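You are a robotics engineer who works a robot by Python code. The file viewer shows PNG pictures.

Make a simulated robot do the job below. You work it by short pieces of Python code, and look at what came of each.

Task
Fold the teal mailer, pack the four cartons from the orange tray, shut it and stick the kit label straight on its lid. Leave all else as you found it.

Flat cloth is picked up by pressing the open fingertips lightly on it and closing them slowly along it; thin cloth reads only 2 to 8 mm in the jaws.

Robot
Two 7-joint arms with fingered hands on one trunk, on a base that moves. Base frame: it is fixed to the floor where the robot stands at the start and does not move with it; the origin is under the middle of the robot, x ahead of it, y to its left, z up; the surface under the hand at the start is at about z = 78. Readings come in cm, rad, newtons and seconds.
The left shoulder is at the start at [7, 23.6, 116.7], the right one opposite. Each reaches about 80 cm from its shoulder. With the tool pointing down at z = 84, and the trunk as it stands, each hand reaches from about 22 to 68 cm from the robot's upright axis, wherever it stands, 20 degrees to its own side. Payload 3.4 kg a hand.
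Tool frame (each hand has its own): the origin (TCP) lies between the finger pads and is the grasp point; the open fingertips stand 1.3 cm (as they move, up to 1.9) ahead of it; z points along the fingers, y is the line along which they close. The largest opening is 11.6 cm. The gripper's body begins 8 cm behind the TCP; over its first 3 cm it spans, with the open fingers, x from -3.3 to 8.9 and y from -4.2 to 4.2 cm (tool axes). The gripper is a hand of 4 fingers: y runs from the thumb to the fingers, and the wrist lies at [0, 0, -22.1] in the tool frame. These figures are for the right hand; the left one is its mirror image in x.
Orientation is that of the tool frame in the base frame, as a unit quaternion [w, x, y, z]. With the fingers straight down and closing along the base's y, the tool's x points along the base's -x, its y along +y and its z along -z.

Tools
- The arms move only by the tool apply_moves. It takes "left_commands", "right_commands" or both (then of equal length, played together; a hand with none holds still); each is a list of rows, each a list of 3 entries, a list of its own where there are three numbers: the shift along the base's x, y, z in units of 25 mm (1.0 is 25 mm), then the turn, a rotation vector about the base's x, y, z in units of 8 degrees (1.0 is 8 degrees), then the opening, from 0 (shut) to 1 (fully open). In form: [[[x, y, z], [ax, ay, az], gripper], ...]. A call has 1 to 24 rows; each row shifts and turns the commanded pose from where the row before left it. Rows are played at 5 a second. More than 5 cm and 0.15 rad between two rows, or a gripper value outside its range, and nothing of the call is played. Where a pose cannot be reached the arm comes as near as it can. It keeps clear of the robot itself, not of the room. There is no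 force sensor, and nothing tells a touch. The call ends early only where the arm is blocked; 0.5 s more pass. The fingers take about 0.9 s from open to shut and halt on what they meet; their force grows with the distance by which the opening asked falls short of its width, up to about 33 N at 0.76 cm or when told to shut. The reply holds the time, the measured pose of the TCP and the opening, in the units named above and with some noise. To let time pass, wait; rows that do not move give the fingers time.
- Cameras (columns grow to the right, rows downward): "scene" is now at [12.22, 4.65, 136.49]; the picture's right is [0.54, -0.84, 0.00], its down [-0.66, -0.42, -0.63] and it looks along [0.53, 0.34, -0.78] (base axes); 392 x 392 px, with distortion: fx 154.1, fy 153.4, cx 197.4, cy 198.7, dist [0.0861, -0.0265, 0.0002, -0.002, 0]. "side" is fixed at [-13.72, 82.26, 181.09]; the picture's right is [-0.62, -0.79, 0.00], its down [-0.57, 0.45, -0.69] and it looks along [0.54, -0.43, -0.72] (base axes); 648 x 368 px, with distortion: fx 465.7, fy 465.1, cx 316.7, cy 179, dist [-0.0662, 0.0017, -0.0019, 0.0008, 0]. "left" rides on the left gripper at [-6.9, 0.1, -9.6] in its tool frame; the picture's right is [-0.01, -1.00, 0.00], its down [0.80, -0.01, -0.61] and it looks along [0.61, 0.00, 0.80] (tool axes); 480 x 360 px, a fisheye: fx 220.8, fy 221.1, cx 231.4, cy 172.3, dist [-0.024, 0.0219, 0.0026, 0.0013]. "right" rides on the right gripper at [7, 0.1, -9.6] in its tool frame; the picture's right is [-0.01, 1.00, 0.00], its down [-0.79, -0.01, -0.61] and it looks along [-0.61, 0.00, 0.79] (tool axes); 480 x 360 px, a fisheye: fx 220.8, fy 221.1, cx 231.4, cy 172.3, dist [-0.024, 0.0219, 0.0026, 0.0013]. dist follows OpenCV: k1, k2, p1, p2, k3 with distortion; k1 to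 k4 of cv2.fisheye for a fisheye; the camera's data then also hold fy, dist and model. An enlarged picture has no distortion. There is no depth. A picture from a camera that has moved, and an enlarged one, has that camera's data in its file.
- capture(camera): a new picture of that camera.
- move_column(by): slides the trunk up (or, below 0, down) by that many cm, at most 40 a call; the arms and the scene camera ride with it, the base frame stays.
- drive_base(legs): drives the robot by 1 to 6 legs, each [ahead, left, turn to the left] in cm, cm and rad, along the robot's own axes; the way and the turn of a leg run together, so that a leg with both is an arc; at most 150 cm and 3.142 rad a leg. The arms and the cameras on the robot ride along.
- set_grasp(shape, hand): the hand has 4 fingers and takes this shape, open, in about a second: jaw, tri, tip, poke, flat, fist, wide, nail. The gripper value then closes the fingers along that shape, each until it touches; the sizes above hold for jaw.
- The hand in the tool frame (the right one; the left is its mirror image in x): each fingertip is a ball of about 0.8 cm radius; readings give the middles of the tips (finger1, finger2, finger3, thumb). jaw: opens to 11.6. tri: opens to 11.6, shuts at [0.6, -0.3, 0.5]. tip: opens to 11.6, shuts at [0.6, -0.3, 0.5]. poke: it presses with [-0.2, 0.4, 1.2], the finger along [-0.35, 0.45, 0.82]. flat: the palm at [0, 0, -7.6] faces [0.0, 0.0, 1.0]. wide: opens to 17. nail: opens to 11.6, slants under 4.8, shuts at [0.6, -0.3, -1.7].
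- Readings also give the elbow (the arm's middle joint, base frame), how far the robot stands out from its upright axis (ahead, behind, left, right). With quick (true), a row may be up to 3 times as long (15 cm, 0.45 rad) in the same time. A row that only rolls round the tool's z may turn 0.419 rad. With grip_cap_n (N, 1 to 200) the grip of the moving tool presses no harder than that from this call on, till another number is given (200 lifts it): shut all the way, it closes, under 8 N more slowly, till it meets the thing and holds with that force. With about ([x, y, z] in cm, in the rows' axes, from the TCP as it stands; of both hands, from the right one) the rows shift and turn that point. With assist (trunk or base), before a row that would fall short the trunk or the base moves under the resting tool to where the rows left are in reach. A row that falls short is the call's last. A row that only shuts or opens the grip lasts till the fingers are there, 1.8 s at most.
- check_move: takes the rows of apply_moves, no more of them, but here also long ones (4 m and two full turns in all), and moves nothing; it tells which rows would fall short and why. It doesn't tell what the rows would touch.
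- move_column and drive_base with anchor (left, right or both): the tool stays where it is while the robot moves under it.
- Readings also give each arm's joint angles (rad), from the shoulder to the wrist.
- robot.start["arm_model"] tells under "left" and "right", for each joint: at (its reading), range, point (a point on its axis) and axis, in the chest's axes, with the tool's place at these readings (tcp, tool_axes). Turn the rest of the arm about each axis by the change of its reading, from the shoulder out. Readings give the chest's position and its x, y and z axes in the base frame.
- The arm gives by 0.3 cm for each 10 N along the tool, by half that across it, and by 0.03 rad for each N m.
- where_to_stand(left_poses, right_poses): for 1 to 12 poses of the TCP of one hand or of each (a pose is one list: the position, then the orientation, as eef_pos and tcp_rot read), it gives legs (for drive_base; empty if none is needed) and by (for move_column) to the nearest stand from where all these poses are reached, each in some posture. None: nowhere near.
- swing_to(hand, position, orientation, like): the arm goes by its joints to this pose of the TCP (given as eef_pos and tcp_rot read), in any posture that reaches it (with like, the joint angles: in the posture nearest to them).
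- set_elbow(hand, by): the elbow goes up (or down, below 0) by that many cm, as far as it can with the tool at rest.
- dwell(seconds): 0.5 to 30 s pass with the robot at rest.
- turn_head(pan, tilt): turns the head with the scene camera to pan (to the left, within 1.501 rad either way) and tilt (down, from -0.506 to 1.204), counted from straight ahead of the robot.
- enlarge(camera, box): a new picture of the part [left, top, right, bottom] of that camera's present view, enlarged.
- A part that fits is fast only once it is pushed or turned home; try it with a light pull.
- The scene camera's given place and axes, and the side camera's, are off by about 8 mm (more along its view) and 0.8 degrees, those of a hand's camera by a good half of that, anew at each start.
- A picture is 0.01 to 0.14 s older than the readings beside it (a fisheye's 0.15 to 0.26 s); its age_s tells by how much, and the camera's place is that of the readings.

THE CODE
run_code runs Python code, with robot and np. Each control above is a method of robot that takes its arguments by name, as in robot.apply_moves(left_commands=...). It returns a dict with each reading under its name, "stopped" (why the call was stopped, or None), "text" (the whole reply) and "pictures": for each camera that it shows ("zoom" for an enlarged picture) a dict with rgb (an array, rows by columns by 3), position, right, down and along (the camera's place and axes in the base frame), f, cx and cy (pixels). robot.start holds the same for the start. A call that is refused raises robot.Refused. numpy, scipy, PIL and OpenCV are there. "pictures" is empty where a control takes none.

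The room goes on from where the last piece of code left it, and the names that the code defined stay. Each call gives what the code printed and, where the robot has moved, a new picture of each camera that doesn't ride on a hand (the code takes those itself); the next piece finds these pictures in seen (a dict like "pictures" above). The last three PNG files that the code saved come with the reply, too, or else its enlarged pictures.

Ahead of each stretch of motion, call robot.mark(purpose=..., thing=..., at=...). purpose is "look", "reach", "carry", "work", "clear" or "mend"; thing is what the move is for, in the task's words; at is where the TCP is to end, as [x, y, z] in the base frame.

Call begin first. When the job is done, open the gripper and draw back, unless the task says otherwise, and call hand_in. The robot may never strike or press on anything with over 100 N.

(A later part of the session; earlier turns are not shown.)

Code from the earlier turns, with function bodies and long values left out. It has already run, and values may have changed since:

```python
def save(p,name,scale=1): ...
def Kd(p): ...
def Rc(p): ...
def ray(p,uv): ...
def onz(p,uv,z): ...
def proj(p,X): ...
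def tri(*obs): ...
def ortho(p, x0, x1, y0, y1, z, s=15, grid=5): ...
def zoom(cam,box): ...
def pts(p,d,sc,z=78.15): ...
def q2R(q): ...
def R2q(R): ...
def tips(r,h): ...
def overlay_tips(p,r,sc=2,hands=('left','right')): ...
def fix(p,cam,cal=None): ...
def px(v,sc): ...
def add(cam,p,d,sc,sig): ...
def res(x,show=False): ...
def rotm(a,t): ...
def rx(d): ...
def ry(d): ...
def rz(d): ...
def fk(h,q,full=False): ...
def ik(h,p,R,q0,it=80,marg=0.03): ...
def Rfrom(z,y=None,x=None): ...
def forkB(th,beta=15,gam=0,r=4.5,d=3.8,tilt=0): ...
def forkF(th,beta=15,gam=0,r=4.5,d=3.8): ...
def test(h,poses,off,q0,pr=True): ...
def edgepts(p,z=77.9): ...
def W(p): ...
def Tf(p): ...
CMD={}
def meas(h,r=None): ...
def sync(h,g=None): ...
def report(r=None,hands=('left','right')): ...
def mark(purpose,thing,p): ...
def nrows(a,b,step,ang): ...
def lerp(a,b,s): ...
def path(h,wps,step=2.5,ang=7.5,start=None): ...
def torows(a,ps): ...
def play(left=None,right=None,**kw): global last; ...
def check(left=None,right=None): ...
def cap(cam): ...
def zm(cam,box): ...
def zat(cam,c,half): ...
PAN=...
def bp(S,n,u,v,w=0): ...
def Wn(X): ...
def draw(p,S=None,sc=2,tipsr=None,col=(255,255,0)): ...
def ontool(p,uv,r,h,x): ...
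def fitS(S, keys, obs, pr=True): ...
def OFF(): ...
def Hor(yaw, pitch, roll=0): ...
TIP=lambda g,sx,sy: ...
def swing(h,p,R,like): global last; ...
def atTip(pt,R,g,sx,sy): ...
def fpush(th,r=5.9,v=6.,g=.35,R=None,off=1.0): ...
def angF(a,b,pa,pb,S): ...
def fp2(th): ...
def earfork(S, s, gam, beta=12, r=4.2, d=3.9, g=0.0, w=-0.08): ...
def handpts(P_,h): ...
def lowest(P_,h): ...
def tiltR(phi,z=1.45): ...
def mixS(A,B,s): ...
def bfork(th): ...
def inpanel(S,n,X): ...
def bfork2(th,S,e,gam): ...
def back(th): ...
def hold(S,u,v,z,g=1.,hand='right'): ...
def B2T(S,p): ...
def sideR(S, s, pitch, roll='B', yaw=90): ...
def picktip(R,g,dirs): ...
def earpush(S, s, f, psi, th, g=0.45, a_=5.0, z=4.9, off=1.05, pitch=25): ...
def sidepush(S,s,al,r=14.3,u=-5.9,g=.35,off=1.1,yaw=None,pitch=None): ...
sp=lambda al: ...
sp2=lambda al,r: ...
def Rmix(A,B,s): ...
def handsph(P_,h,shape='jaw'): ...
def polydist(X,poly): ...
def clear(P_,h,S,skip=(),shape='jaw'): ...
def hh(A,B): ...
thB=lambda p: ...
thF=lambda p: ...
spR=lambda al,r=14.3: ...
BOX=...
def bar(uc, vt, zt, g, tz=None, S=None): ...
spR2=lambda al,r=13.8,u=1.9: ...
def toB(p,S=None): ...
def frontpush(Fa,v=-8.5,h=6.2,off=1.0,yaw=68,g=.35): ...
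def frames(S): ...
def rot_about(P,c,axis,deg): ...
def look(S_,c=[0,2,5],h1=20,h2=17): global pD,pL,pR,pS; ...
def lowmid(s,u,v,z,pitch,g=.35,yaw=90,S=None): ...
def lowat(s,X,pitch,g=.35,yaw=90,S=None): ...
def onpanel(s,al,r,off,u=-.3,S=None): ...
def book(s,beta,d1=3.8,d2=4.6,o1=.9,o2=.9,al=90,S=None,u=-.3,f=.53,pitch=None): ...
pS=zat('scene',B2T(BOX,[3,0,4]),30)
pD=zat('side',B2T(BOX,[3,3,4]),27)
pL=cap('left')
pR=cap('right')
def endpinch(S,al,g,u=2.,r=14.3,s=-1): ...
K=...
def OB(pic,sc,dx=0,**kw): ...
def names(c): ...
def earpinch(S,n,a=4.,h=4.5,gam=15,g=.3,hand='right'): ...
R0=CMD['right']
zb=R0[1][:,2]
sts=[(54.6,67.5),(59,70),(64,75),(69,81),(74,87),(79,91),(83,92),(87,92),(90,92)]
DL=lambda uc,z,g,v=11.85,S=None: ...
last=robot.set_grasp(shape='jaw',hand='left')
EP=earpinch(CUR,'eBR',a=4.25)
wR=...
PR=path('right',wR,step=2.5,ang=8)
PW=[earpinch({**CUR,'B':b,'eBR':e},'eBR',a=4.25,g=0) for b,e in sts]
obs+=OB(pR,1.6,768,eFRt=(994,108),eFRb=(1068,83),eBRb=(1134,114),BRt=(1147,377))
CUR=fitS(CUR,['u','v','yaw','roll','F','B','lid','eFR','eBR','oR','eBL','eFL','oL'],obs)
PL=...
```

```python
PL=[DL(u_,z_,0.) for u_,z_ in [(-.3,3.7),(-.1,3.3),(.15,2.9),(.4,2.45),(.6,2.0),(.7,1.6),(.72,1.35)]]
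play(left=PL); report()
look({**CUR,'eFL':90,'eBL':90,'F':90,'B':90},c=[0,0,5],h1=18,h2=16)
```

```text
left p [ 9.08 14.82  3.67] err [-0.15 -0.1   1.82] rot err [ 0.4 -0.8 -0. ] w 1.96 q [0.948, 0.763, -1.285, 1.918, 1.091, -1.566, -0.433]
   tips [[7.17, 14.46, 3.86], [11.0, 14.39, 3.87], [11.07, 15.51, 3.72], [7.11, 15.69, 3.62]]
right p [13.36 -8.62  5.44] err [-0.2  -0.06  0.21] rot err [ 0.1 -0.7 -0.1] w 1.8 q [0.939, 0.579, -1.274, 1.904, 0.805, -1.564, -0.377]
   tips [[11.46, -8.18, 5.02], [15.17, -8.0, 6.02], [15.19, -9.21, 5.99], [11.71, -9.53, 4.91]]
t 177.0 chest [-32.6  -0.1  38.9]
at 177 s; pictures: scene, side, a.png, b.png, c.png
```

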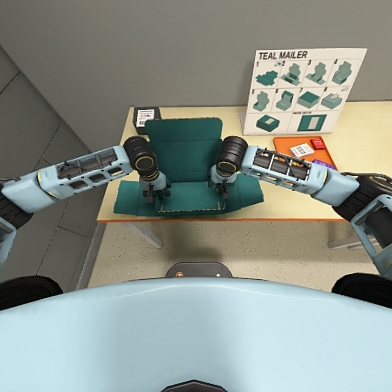

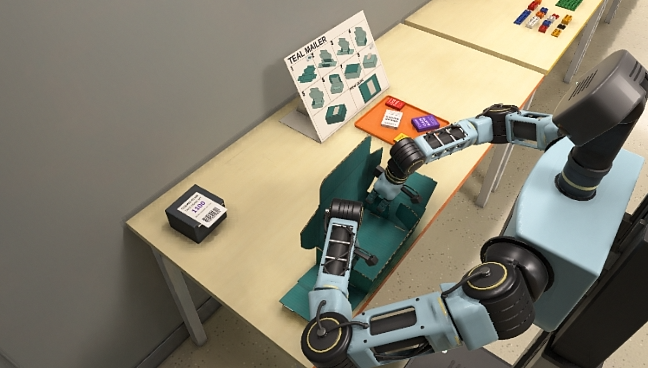

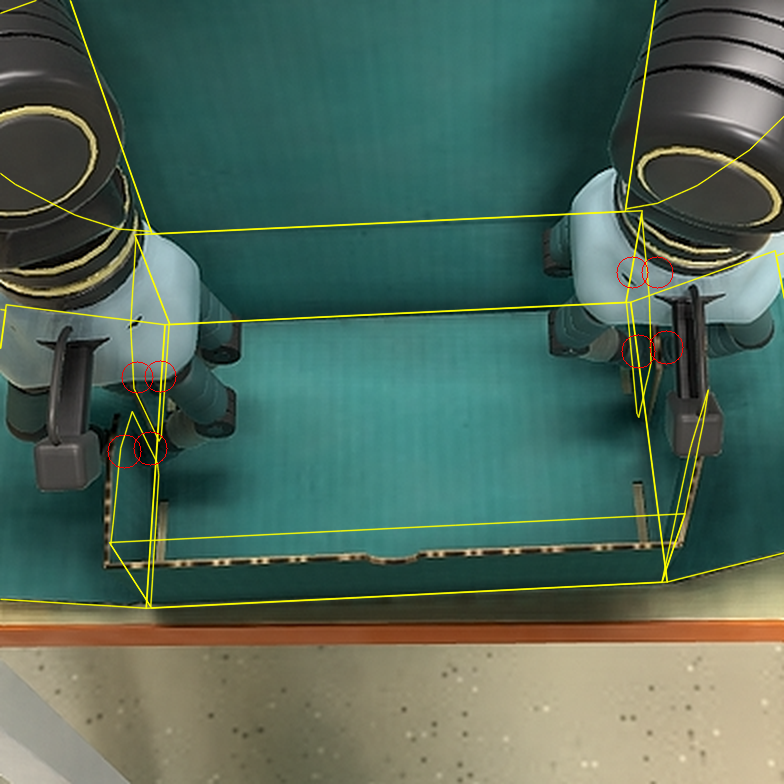

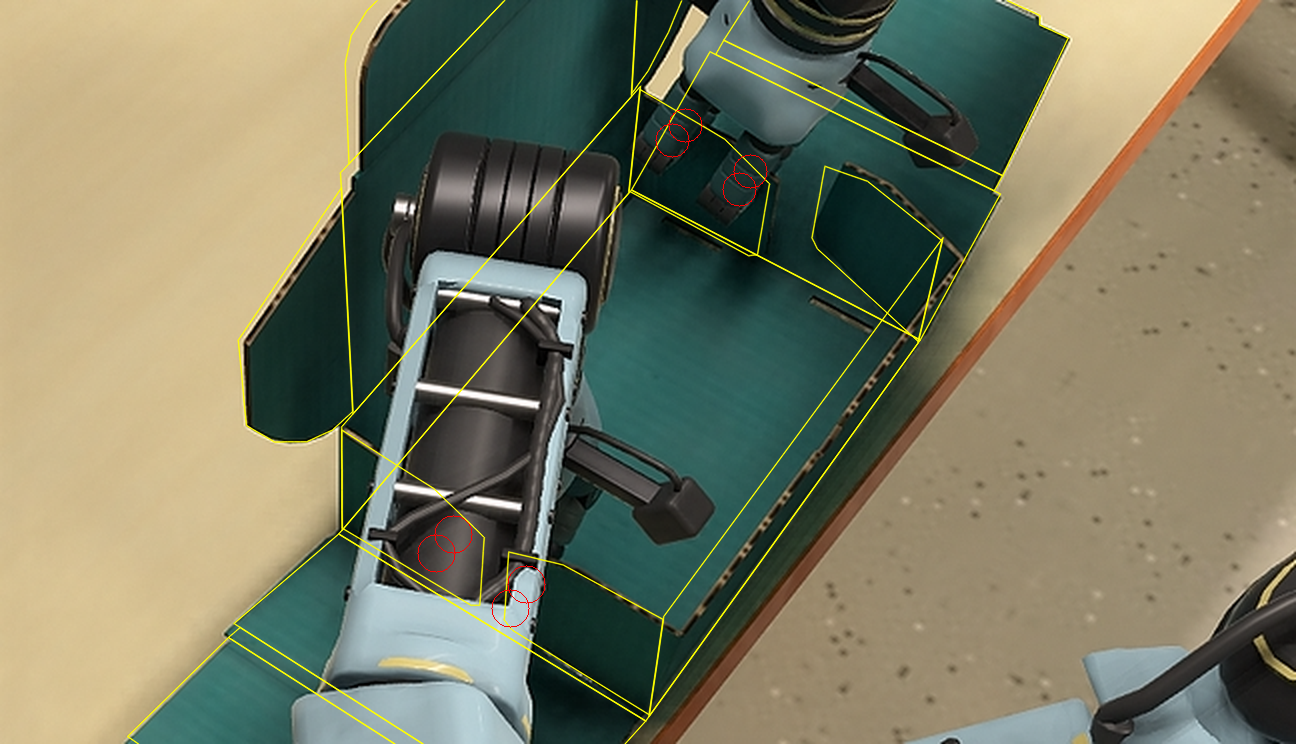

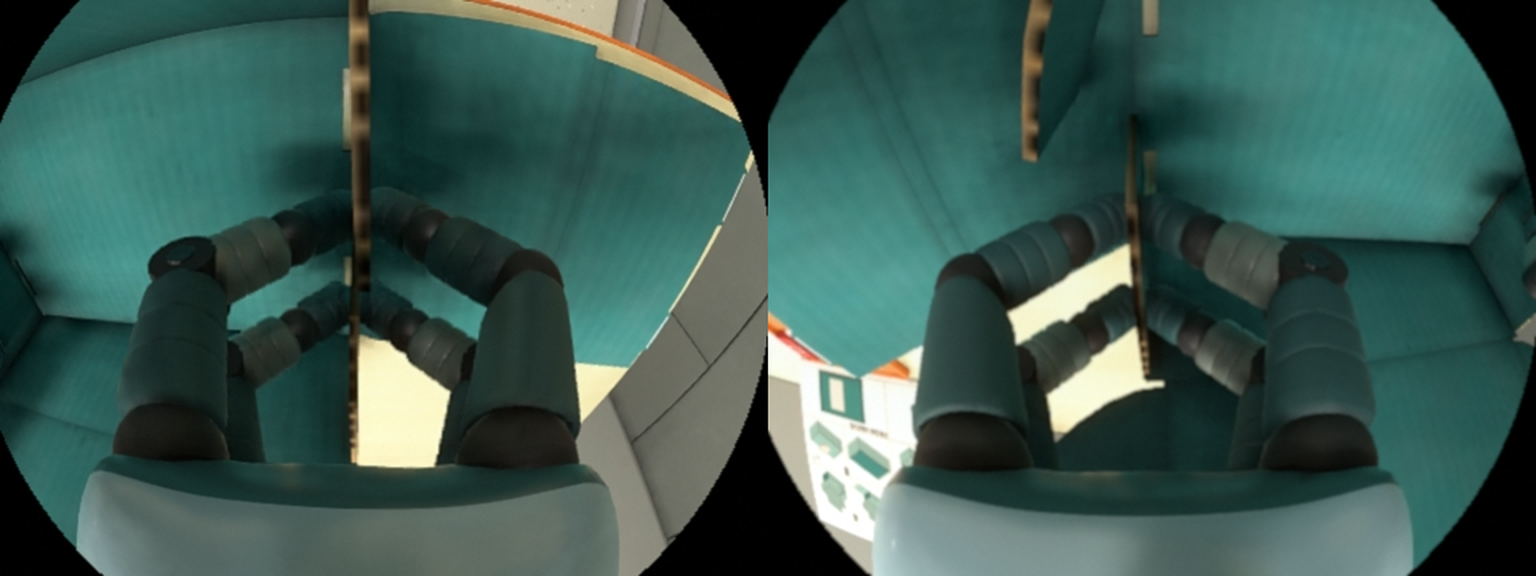

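```python
obs=OB(pS,2,FRt=(681,546),FLt=(106,566),FLb=(149,606),FRb=(665,581))
obs+=OB(pD,2,FRt=(961,259),FLt=(682,634),eFRt=(847,165),iRf=(1068,39),wL1=(246,345),wL2=(248,427),oRf=(1000,196),BLt=(343,428),FLb=(648,717),FRb=(919,341),oLb=(223,633))
obs+=OB(pL,1.6,BLt=(353,463),oLf=(597,45),BRb=(43,314))
obs+=OB(pR,1.6,768,eFRt=(1031,160),eBRb=(1134,117),BRt=(1147,379),BLb=(1470,246))
CUR=fitS({**CUR,'eFL':90,'eBL':90},['u','v','yaw','F','B','lid','eFR','eBR','oR','oL'],obs)
BOX.update({k:CUR[k] for k in ('u','v','yaw')})
for t in Tf(tips(last,'left')): print(toB(t).round(2),inpanel(CUR,'eFL',t).round(2),inpanel(CUR,'eBL',t).round(2))
```

```text
{'u': 9.2, 'v': 3.1, 'yaw': 1.84, 'F': 79.87, 'B': 92.87, 'lid': -3.32, 'eFR': 74.69, 'eBR': 89.56, 'oR': 31.73, 'oL': 10.1} res 5.0
[-1.67 11.42  3.86] [-10.27  18.52   0.43] [11.88 21.12  0.43]
[ 2.17 11.22  3.87] [-9.61 22.3   0.63] [11.69 17.3   0.63]
[ 2.26 12.34  3.72] [-9.45 22.37 -0.49] [11.55 17.21 -0.49]
[-1.68 12.65  3.62] [-10.04  18.47  -0.8 ] [11.64 21.15 -0.8 ]
at 177 s; pictures: none, as the robot has not moved
```

```python
pa,Ra=meas('left'); Pb=B2T(BOX,[2.2,11.8,3.8]); axv=rz(BOX['yaw'])@np.array([0,1.,0])
L0=CMD['left']
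def tl(th,ez):
    P=rot_about([pa+np.array([.12,.08,0]),L0[1],0.],Pb,axv,-th); P[0]=P[0]-np.array([0,0,ez]); return P
PL=[tl(2,1.55),tl(5,1.3),tl(8.5,1.15),tl(12,1.1),tl(15,1.05),tl(17,1.05)]
mark('work','front wall of the mailer (by its left ear)',PL[-1][0])
play(left=PL); report()
look({**CUR,'F':90,'B':91},c=[0,0,5],h1=18,h2=16)
```

```text
left p [ 9.23 14.75  3.16] err [-0.08 -0.15  1.07] rot err [ 0.2 -0.2 -0.2] w 1.93 q [0.881, 0.852, -1.351, 2.133, 0.744, -1.457, -0.271]
   tips [[7.35, 14.4, 2.8], [11.03, 14.14, 3.77], [11.13, 15.43, 3.78], [7.37, 15.63, 2.56]]
right p [13.59 -8.51  5.41] err [0.04 0.06 0.18] rot err [ 0.  -0.2 -0.1] w 1.8 q [0.941, 0.578, -1.271, 1.901, 0.812, -1.569, -0.379]
   tips [[11.69, -8.06, 5.0], [15.41, -7.89, 5.98], [15.43, -9.1, 5.95], [11.94, -9.41, 4.9]]
t 178.6 chest [-32.4  -0.1  38.9]
at 179 s; pictures: scene, side, a.png, b.png, c.png
```

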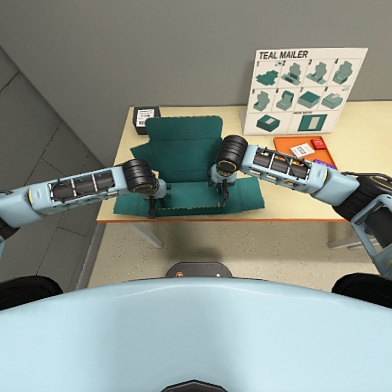

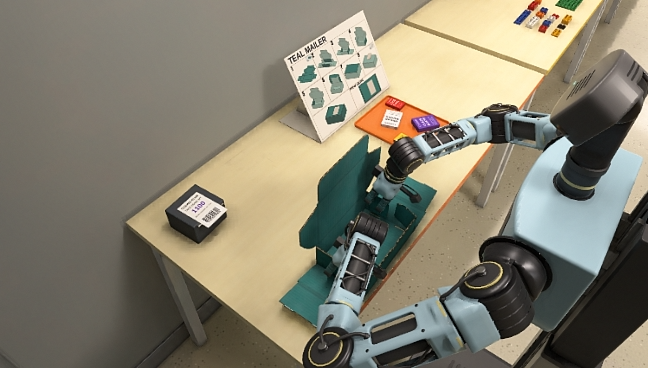

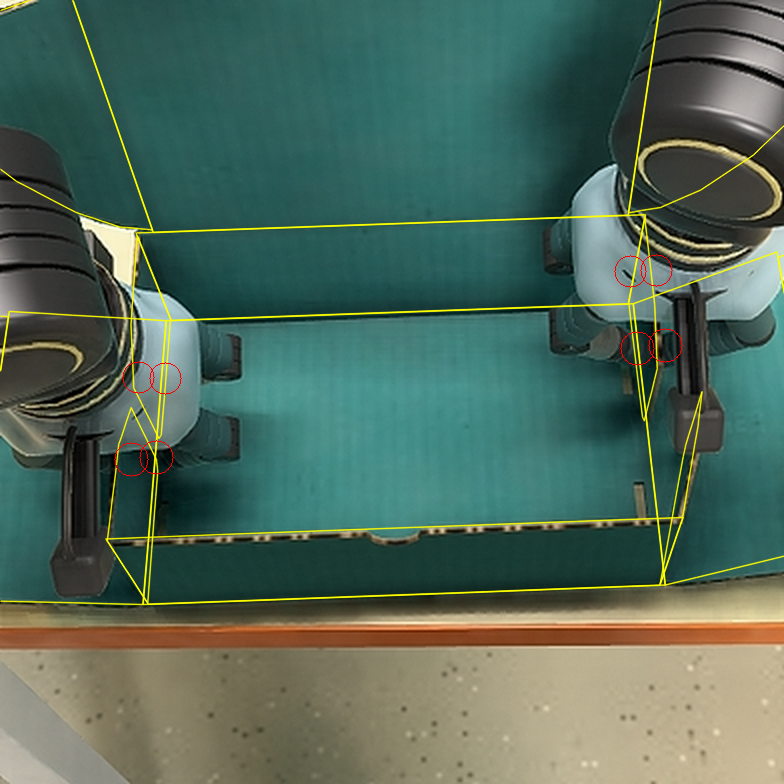

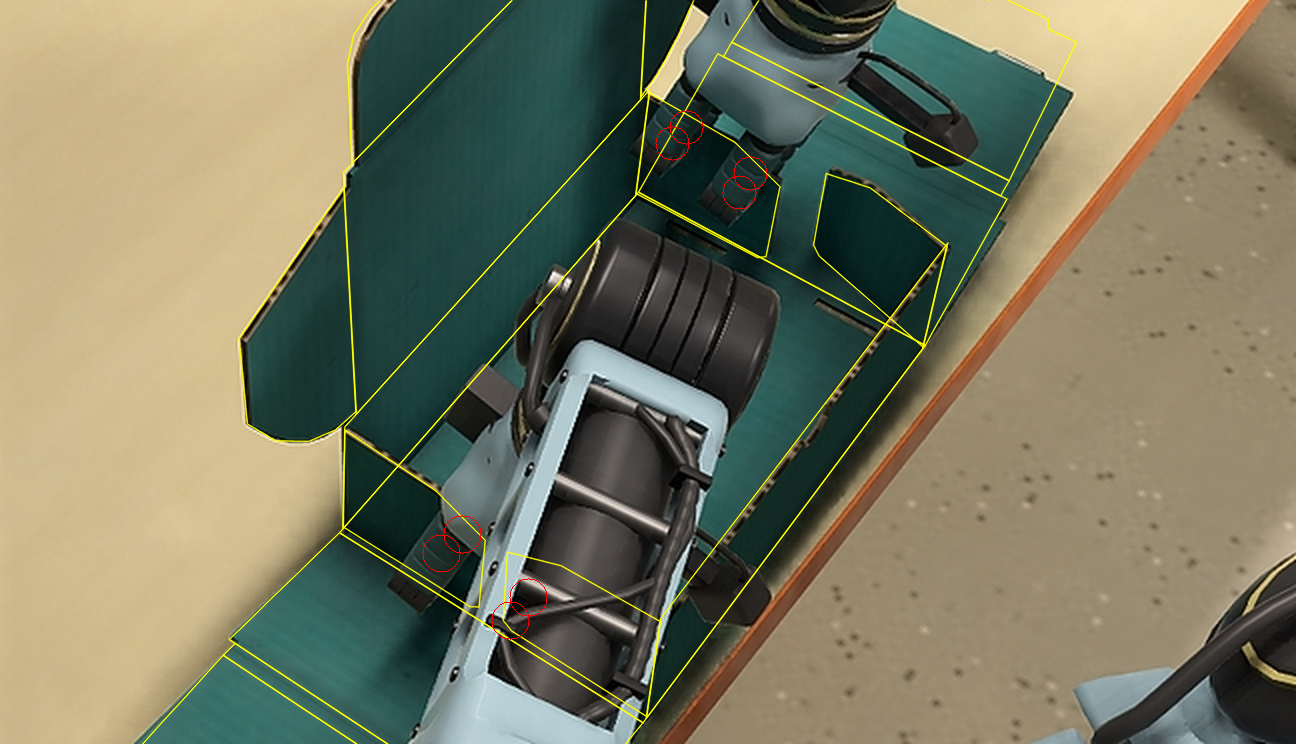

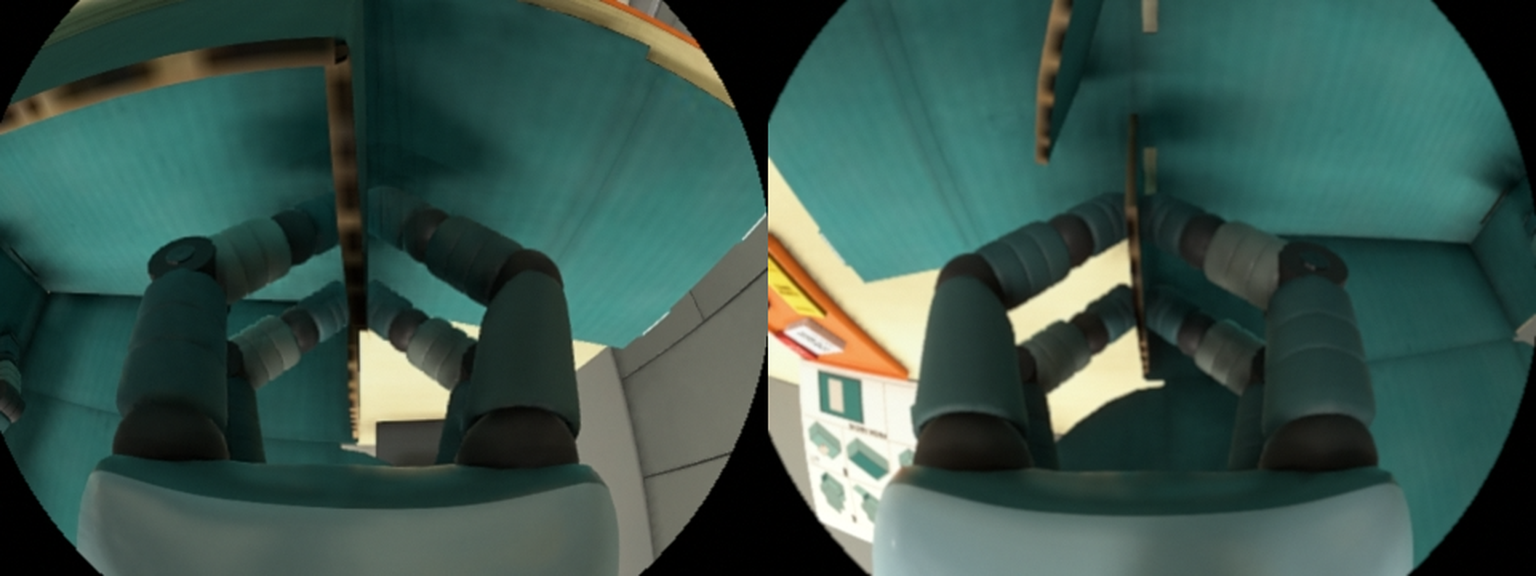

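```python
CUR.update(F=89,B=92,oR=13,eFR=75,eBR=88)
DR=lambda uc,v,z,g,pitch=90,S=None:[B2T(S or BOX,[uc,v,z])-.5*sideR(S or BOX,-1,pitch,'A',90)[:,2],sideR(S or BOX,-1,pitch,'A',90),g]
R0=CMD['right']
wR=[(R0[0]+np.array([0,0,.2]),None,.5,3),DR(-.3,-11.9,4.9,.5),DR(-.3,-7.7,4.9,.5)+[3],DR(-.3,-7.7,4.9,.5),DR(-.3,-9.8,7.2,.5,85),DR(-.3,-13,10.6,.45,72),DR(-.3,-24,11,.35,40),DR(-.3,-29.8,8.8,.3,24),DR(-.3,-30.2,6.3,.3,20)]
PR=path('right',wR,step=2.5,ang=8)
for P in PR: print(toB(P[0]).round(1),clear(P,'right',CUR),clear(P,'right',{**CUR,'oR':24},skip=('eFR','eBR')),lowest(P,'right'),hh(CMD['left'],P)[0])
check(right=PR)
```

```text
[  4.  -11.8   5.3] (0.4, 'eBR', 'tip') (0.8, 'B', 'tip') 3.42 13.4
[  4.  -11.8   5.4] (0.8, 'B', 'tip') (0.8, 'B', 'tip') 3.49 13.2
[  4.  -11.8   5.4] (0.7, 'B', 'tip') (0.7, 'B', 'tip') 3.56 12.9
[  1.8 -11.8   5.4] (1.0, 'eFR', 'tip') (1.4, 'wR', 'box') 3.77 13.1
[ -0.3 -11.9   5.4] (1.1, 'eFR', 'tip') (1.7, 'wR', 'box') 4.0 13.2
[ -0.3 -10.5   5.4] (-0.3, 'eFR', 'tip') (1.7, 'lid', 'box') 4.0 11.8
[-0.3 -9.1  5.4] (-0.7, 'eFR', 'fin') (1.7, 'lid', 'box') 4.0 10.4
[-0.3 -7.7  5.4] (-0.6, 'eBR', 'fin') (1.7, 'lid', 'box') 4.0 9.1
[-0.3 -7.7  5.4] (-0.6, 'eBR', 'fin') (1.7, 'lid', 'box') 4.0 9.1
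[-0.3 -8.8  6.5] (-0.7, 'eBR', 'tip') (1.7, 'lid', 'box') 4.99 10.7
[-0.3 -9.8  7.7] (-0.9, 'eFR', 'tip') (1.7, 'lid', 'box') 5.98 12.0
[ -0.3 -11.5   9.4] (1.0, 'eFR', 'tip') (2.2, 'wR', 'box') 7.29 14.1
[ -0.3 -13.2  11.1] (2.9, 'eFR', 'tip') (3.6, 'wR', 'box') 8.65 16.3
[ -0.3 -15.4  11.1] (3.9, 'eFR', 'tip') (4.4, 'wR', 'box') 8.41 18.8
[ -0.3 -17.6  11.2] (4.3, 'eFR', 'tip') (4.0, 'iR', 'tip') 8.22 21.3
[ -0.3 -19.9  11.2] (5.1, 'wR', 'pip') (3.1, 'iR', 'tip') 8.07 23.8
[ -0.3 -22.1  11.3] (4.9, 'iR', 'tip') (2.2, 'iR', 'tip') 7.98 26.3
[ -0.3 -24.4  11.3] (4.4, 'iR', 'tip') (1.4, 'iR', 'tip') 7.93 28.8
[ -0.3 -26.3  10.5] (3.3, 'iR', 'tip') (0.4, 'iR', 'tip') 7.12 30.8
[ -0.3 -28.3   9.8] (2.6, 'iR', 'tip') (1.2, 'iR', 'tip') 6.33 32.8
[ -0.3 -30.3   9. ] (2.9, 'iR', 'tip') (2.8, 'iR', 'tip') 5.58 34.9
[ -0.3 -30.5   7.7] (2.3, 'iR', 'tip') (2.7, 'iR', 'tip') 4.14 35.1
[ -0.3 -30.7   6.5] (2.1, 'iR', 'tip') (2.0, 'iR', 'tip') 2.68 35.3
every row is in reach
right fingertips at the last pose, as now bent (base frame): [[42.8, -2.7, 84.8], [46.4, -1.6, 85.0], [46.5, -1.9, 83.8], [43.0, -3.0, 83.6]]
at 179 s; pictures: scene, side
```

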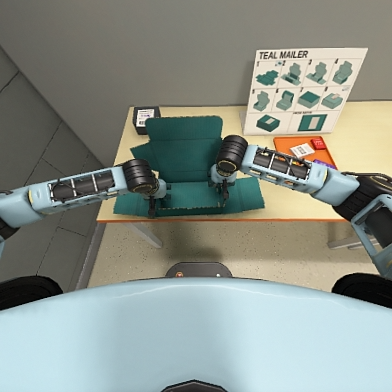

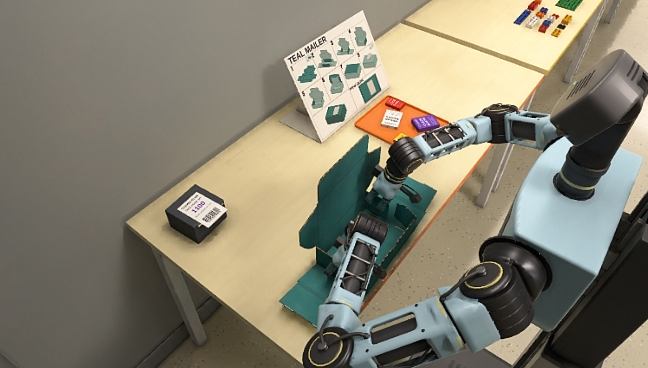

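```python
U0=-.45
wR=[(R0[0]+np.array([0,0,.2]),None,.5,3),DR(U0,-11.9,4.9,.5),DR(U0,-7.7,4.9,.5)+[3],DR(U0,-7.7,4.9,.5),DR(U0,-9.8,7.2,.5,85),DR(U0,-13,10.8,.45,72),DR(U0,-24.5,12,.35,40),DR(U0,-30,9.3,.3,24),DR(U0,-30.2,6.3,.3,20)]
PR=path('right',wR,step=2.5,ang=8)
mark('work','right ears of the mailer',DR(U0,-7.7,4.9,.5)[0])
play(right=PR); report()
look({**CUR,'oR':19,'eFR':82,'eBR':85},c=[0,-6,5],h1=20,h2=16)
```

```text
left p [ 9.39 14.84  3.03] err [ 0.08 -0.07  0.94] rot err [ 0.3 -0.3 -0.1] w 1.9 q [0.899, 0.855, -1.375, 2.133, 0.744, -1.445, -0.26]
   tips [[7.5, 14.49, 2.67], [11.18, 14.22, 3.64], [11.28, 15.52, 3.65], [7.53, 15.72, 2.43]]
right p [  9.91 -27.44   6.57] err [0.17 0.12 0.1 ] rot err [-0.1  0.  -0.1] w 3.51 q [0.328, 1.018, -0.578, 1.26, 2.344, -1.48, -1.876]
   tips [[7.96, -26.28, 8.8], [11.76, -26.18, 8.9], [11.77, -27.89, 4.13], [8.03, -27.84, 4.06]]
t 185.4 chest [-32.3  -0.1  38.9]
at 185 s; pictures: scene, side, a.png, b.png, c.png
```

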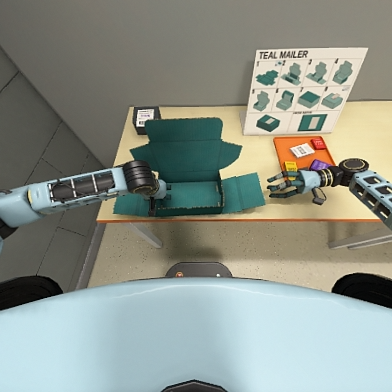

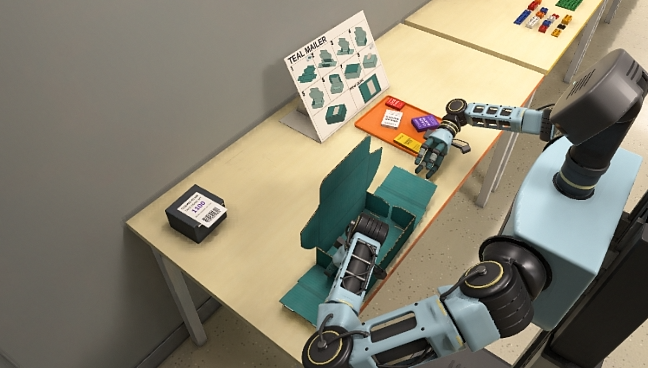

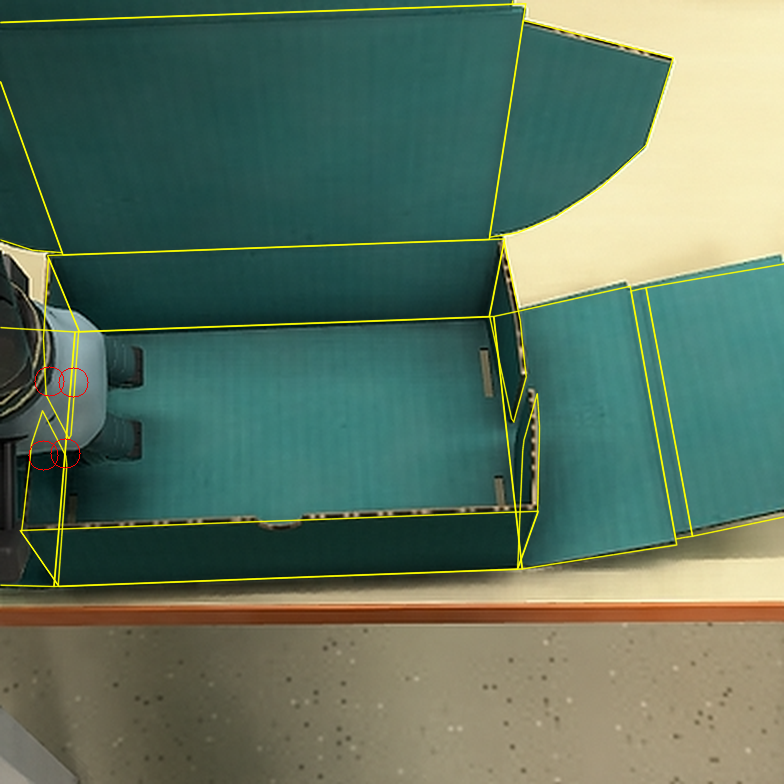

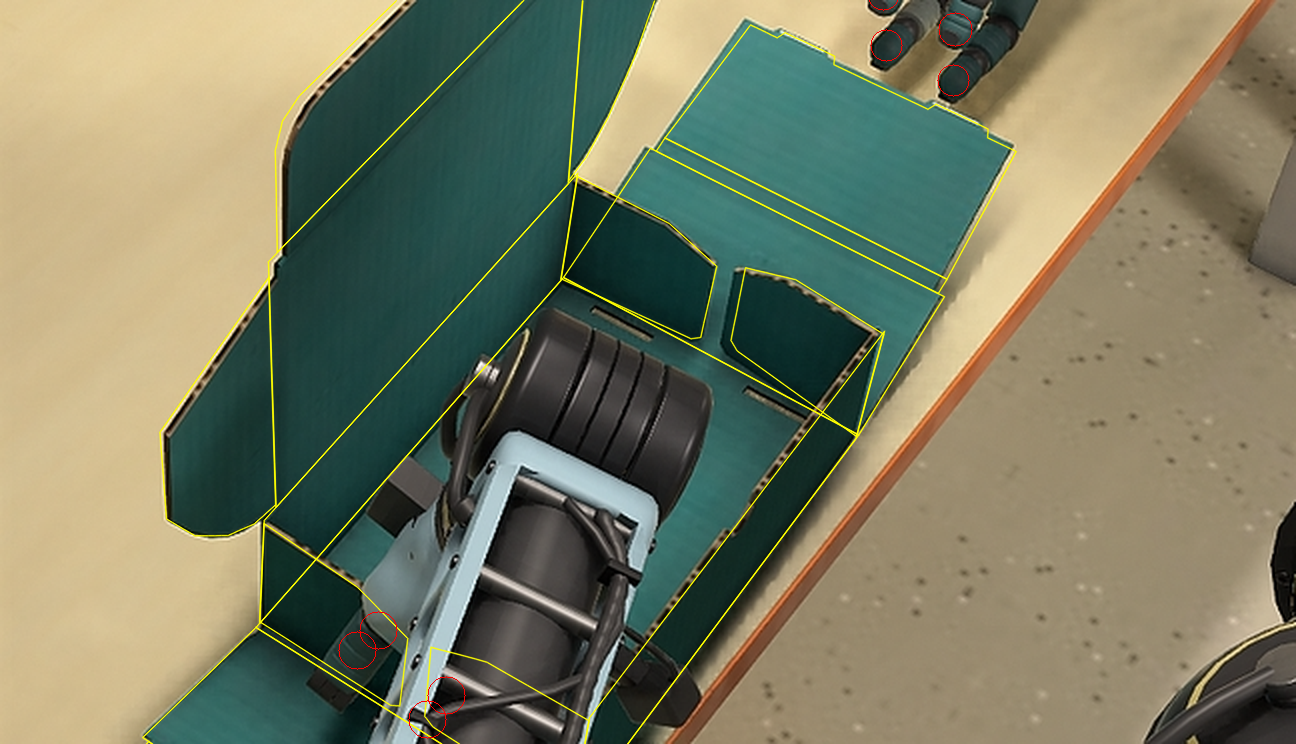

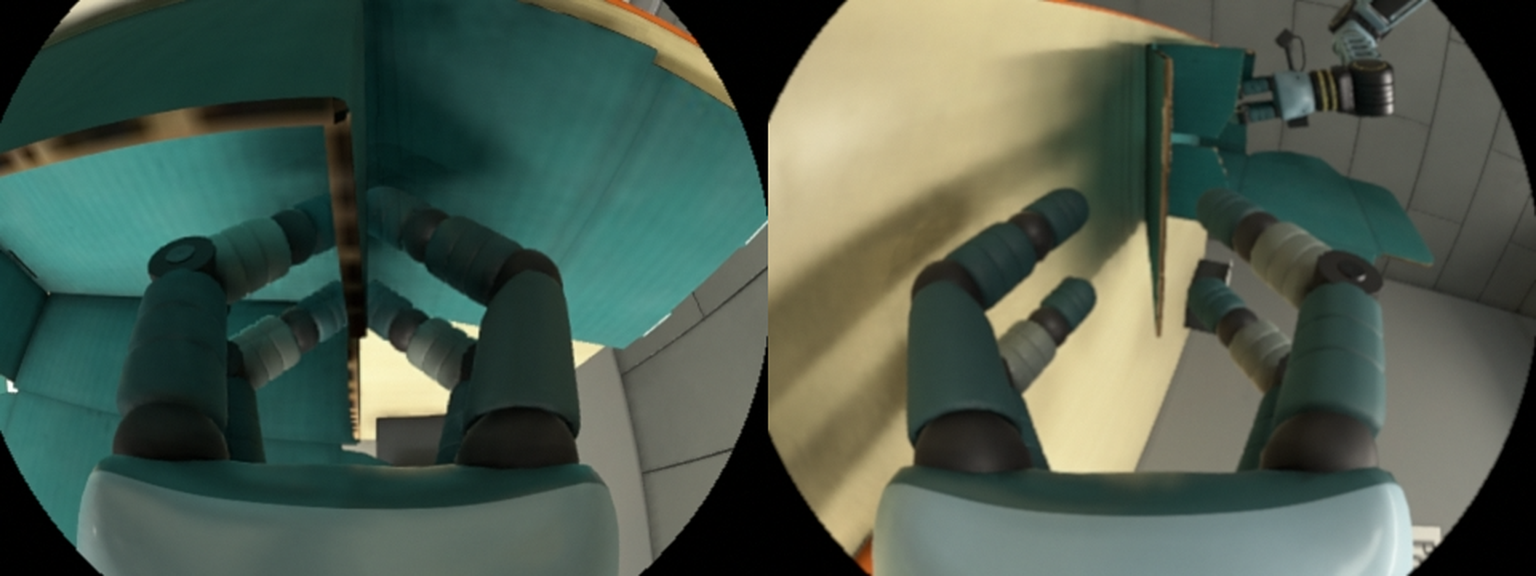

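```python
obs=OB(pS,2,FRt=(536,508),FLt=(22,527),FLb=(57,585),FRb=(520,568),BRt=(503,239),eFRt=(531,391),eBRt=(525,377),oRf=(675,542),oRb=(626,283),wR1=(672,61),wR2=(646,147))
obs+=OB(pD,2,FRt=(879,332),eFRt=(735,271),eBRt=(717,266),iRf=(1012,146),iRb=(744,20),wL1=(165,435),wL2=(167,519),oRf=(942,295),BLt=(265,522),BRt=(576,177),FRb=(858,433),oLb=(144,737))
obs+=OB(pR,1.6,768,iRb=(1158,336),iRf=(1168,58),FRt=(1244,48))
CUR=fitS({**CUR,'oR':20,'eFR':85,'eBR':85},['u','v','yaw','F','B','lid','eFR','eBR','oR'],obs)
BOX.update({k:CUR[k] for k in ('u','v','yaw')})
a0=CUR['oR']
def ep(al,pi,g,r=14.2):
    R=sideR(BOX,-1,pi,'A',90); return [onpanel(-1,al,r,.05,u=U0)-.5*R[:,2],R,g]
PA=path('right',[ep(a0,20,.3),ep(a0,20,.3),ep(a0,20,.1),ep(a0,20,0.),ep(a0,20,0.)],step=2)
als=[a0+3,a0+8,a0+14,a0+20,47]
PB=[ep(a,20+(a-a0)*.2,0.,r=14.2) for a in als]
st=[(47,14.2,.2,23),(48,13,.42,19),(49,11.5,.62,15),(51,10,.8,11),(54,8.6,.95,7),(58,7.3,1,4),(63,6.3,1,2),(69,5.6,1,0),(75,5.2,1,-2),(81,4.9,1,-3.5),(86,4.7,1,-4),(89.5,4.5,1,-4)]
PC=[lowat(-1,onpanel(-1,a,r,.9,u=U0),pi,g) for a,r,g,pi in st]
for P,(a,r,g,pi) in zip(PC,st):
    X,r_,nm=handsph(P,'right'); Q={**CUR,'oR':a}; F_=frames(Q)['iR']; d=polydist((X-F_[1])@F_[0],PAN['iR'][3])-r_-.1
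    up=(X-P[0])@P[1][:,1]*np.sign(P[1][2,1])>-1
    print(a,toB(P[0]).round(1),'upper/palm clear',d[up].min().round(1),lowest(P,'right'))
check(right=PA+PB+PC)
```

```text
{'u': 9.22, 'v': 3.14, 'yaw': 1.95, 'F': 90.13, 'B': 92.52, 'lid': -3.03, 'eFR': 84.02, 'eBR': 84.54, 'oR': 21.47} res 1.7
47 [ -0.4 -22.1  12. ] upper/palm clear 1.8 8.66
48 [ -0.5 -20.9  12.5] upper/palm clear 3.7 8.41
49 [ -0.5 -19.7  12.7] upper/palm clear 4.4 7.44
51 [ -0.4 -18.5  12.9] upper/palm clear 3.9 6.56
54 [ -0.5 -17.6  13. ] upper/palm clear 3.3 5.78
58 [ -0.4 -16.8  12.6] upper/palm clear 2.2 5.06
63 [ -0.4 -16.   12.1] upper/palm clear 1.6 4.55
69 [ -0.4 -15.4  11.8] upper/palm clear 1.1 4.26
75 [ -0.4 -15.   11.6] upper/palm clear 0.8 4.14
81 [ -0.4 -14.7  11.5] upper/palm clear 0.8 4.05
86 [ -0.5 -14.3  11.4] upper/palm clear 0.8 3.98
89.5 [ -0.4 -14.   11.3] upper/palm clear 1.2 3.84
every row is in reach
right fingertips at the last pose, as now bent (base frame): [[38.1, 13.5, 91.7], [41.7, 14.5, 91.7], [41.6, 14.9, 86.8], [38.0, 14.0, 86.8]]
at 185 s; pictures: scene, side
```

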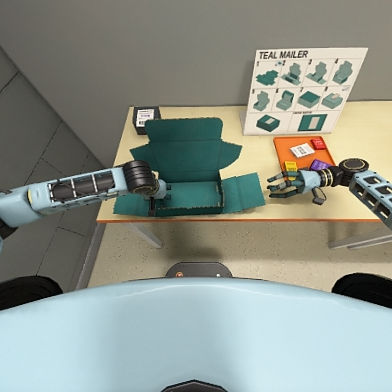

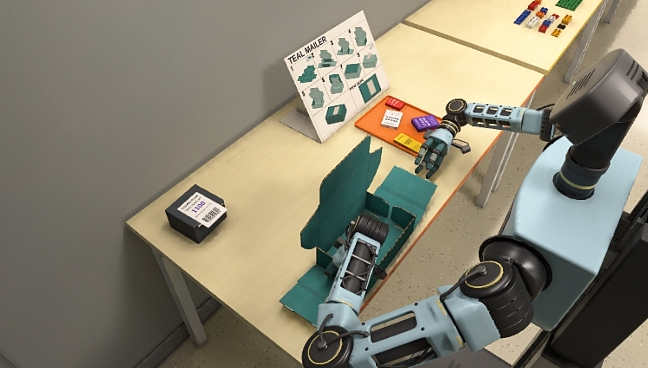

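```python
PA=path('right',[ep(a0,20,.3),ep(a0,20,.3),ep(a0,20,.1),ep(a0,20,0.,14.0),ep(a0,20,0.,13.75)],step=2)
PB=[ep(a,20+(a-a0)*.2,0.,r=13.75) for a in als]
mark('work','right side wall of the mailer',PC[-1][0])
play(right=PA+PB+PC[:9]); report()
look({**CUR,'oR':75,'eFR':89,'eBR':89},c=[0,-6,7],h1=20,h2=16)
```

```text
left p [ 9.26 14.77  2.89] err [-0.06 -0.14  0.8 ] rot err [ 0.3 -0.3 -0.1] w 1.89 q [0.899, 0.857, -1.374, 2.135, 0.744, -1.447, -0.26]
   tips [[7.37, 14.41, 2.53], [11.05, 14.15, 3.5], [11.15, 15.45, 3.51], [7.39, 15.65, 2.29]]
right p [  9.38 -11.96  11.62] err [ 0.1  -0.05  0.  ] rot err [-0.  -0.1  0.3] w 11.49 q [0.255, 0.791, -0.586, 1.491, 2.496, -1.278, -1.822]
   tips [[7.44, -11.84, 18.21], [11.25, -11.62, 18.19], [11.2, -11.15, 4.98], [7.56, -11.43, 5.03]]
t 191.3 chest [-32.3  -0.1  38.8]
at 191 s; pictures: scene, side, a.png, b.png, c.png
```

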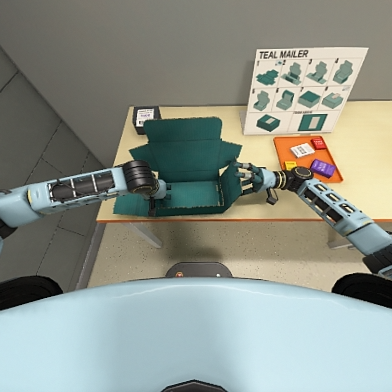

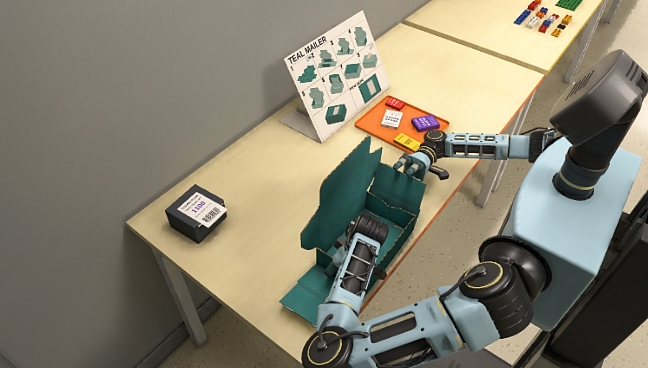

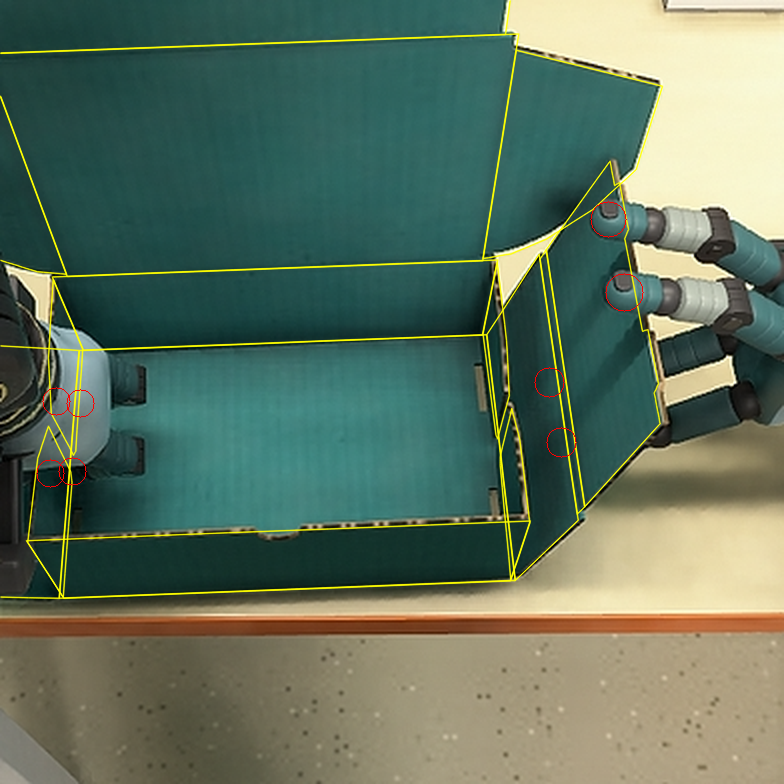

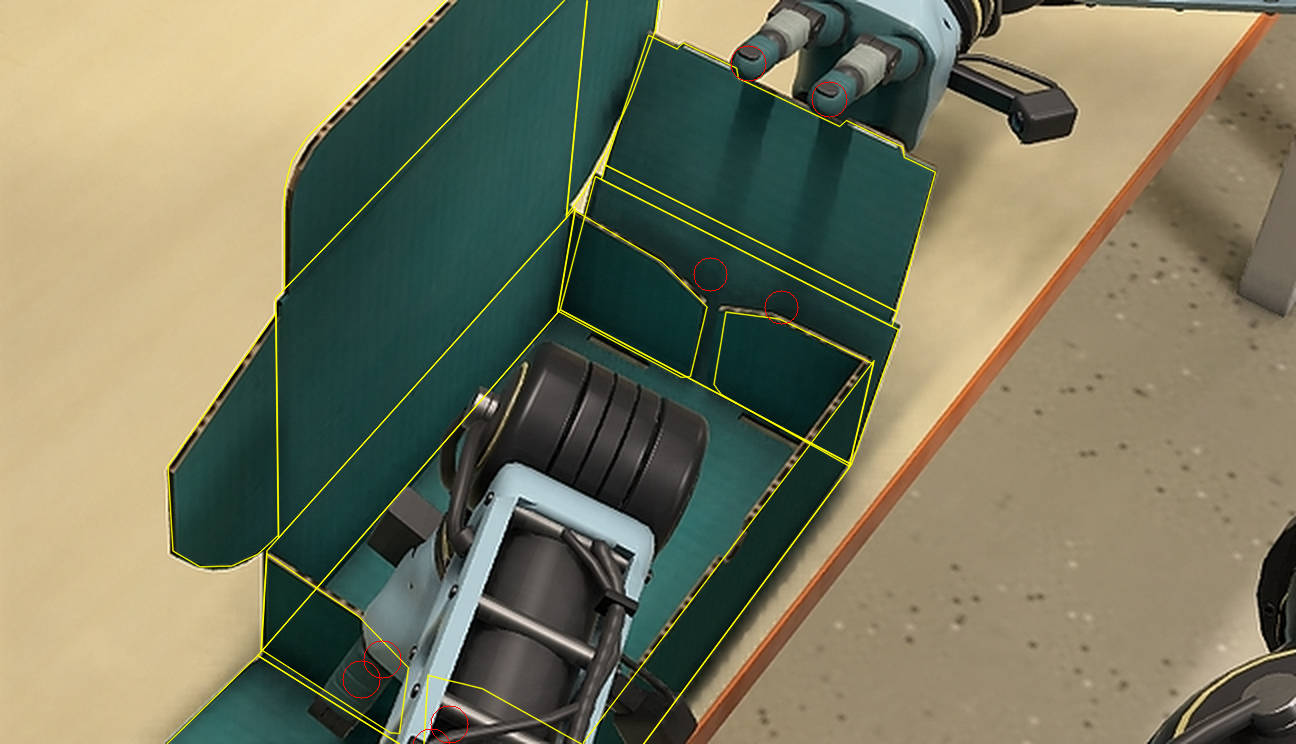

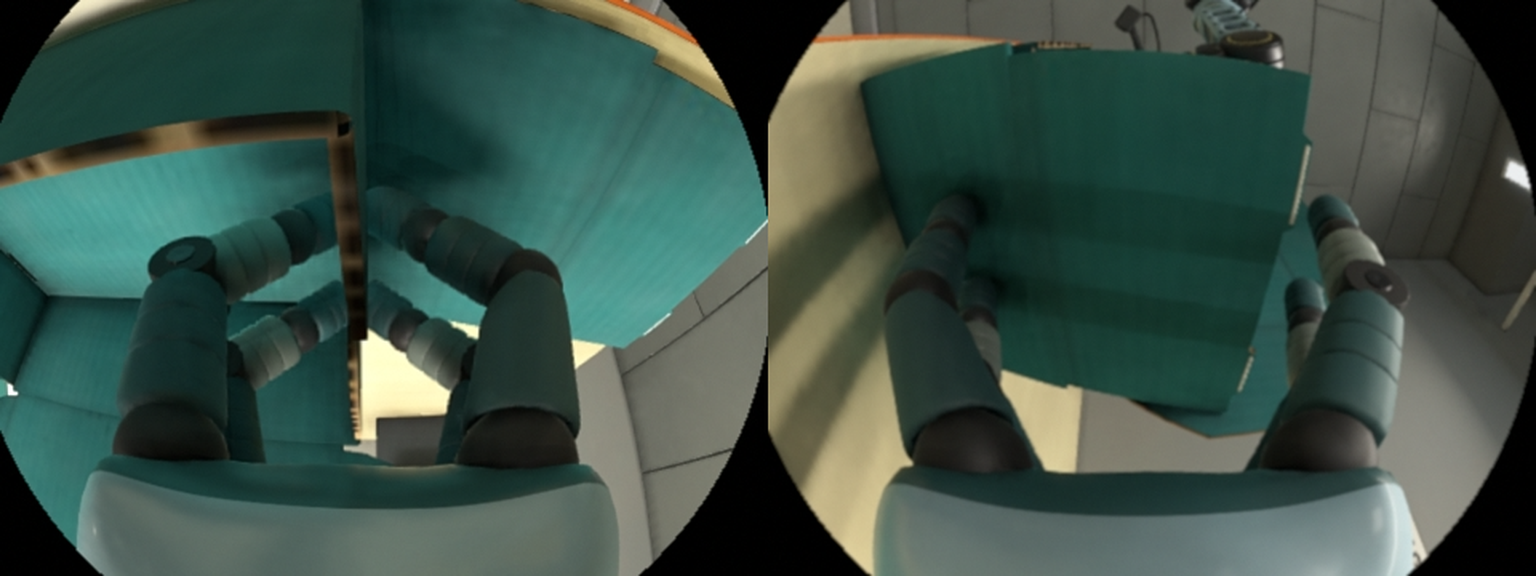

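```python
PS=PC[9:]+[lowat(-1,onpanel(-1,89.5,4.0,.9,u=U0),-3.5,.95),lowat(-1,onpanel(-1,89.5,3.6,.9,u=U0),-2.5,.85)]
bs=[3,9,16,24,34,45]
PK=[book(-1,b,d1=4.2,d2=6.35,o1=.95,o2=.9,al=89.8,u=U0) for b in bs]
for P in PK: print(round(P[2],3),end=' '); P[2]=.85
mark('work','right inner wall of the mailer',book(-1,180,u=U0)[0])
play(right=PS+PK); report()
look({**CUR,'oR':90,'eFR':90,'eBR':90,'sR':24,'iR':21},c=[0,-6,7],h1=20,h2=16)
```

```text
0.846 0.852 0.856 0.856 0.851 0.837 left p [ 9.27 14.75  2.87] err [-0.04 -0.15  0.78] rot err [ 0.2 -0.4 -0.2] w 1.87 q [0.901, 0.857, -1.374, 2.136, 0.745, -1.447, -0.26]
   tips [[7.39, 14.4, 2.51], [11.07, 14.14, 3.49], [11.17, 15.43, 3.49], [7.41, 15.63, 2.27]]
right p [ 9.42 -7.79  9.26] err [0.28 0.04 0.14] rot err [ 0.1 -0.  -0.1] w 9.87 q [0.468, 0.92, -0.819, 1.796, 2.019, -0.977, -1.34]
   tips [[7.44, -4.83, 14.32], [11.28, -4.72, 14.12], [11.44, -9.9, 4.02], [7.7, -10.11, 3.9]]
t 194.1 chest [-32.2  -0.1  38.8]
at 194 s; pictures: scene, side, a.png, b.png, c.png
```

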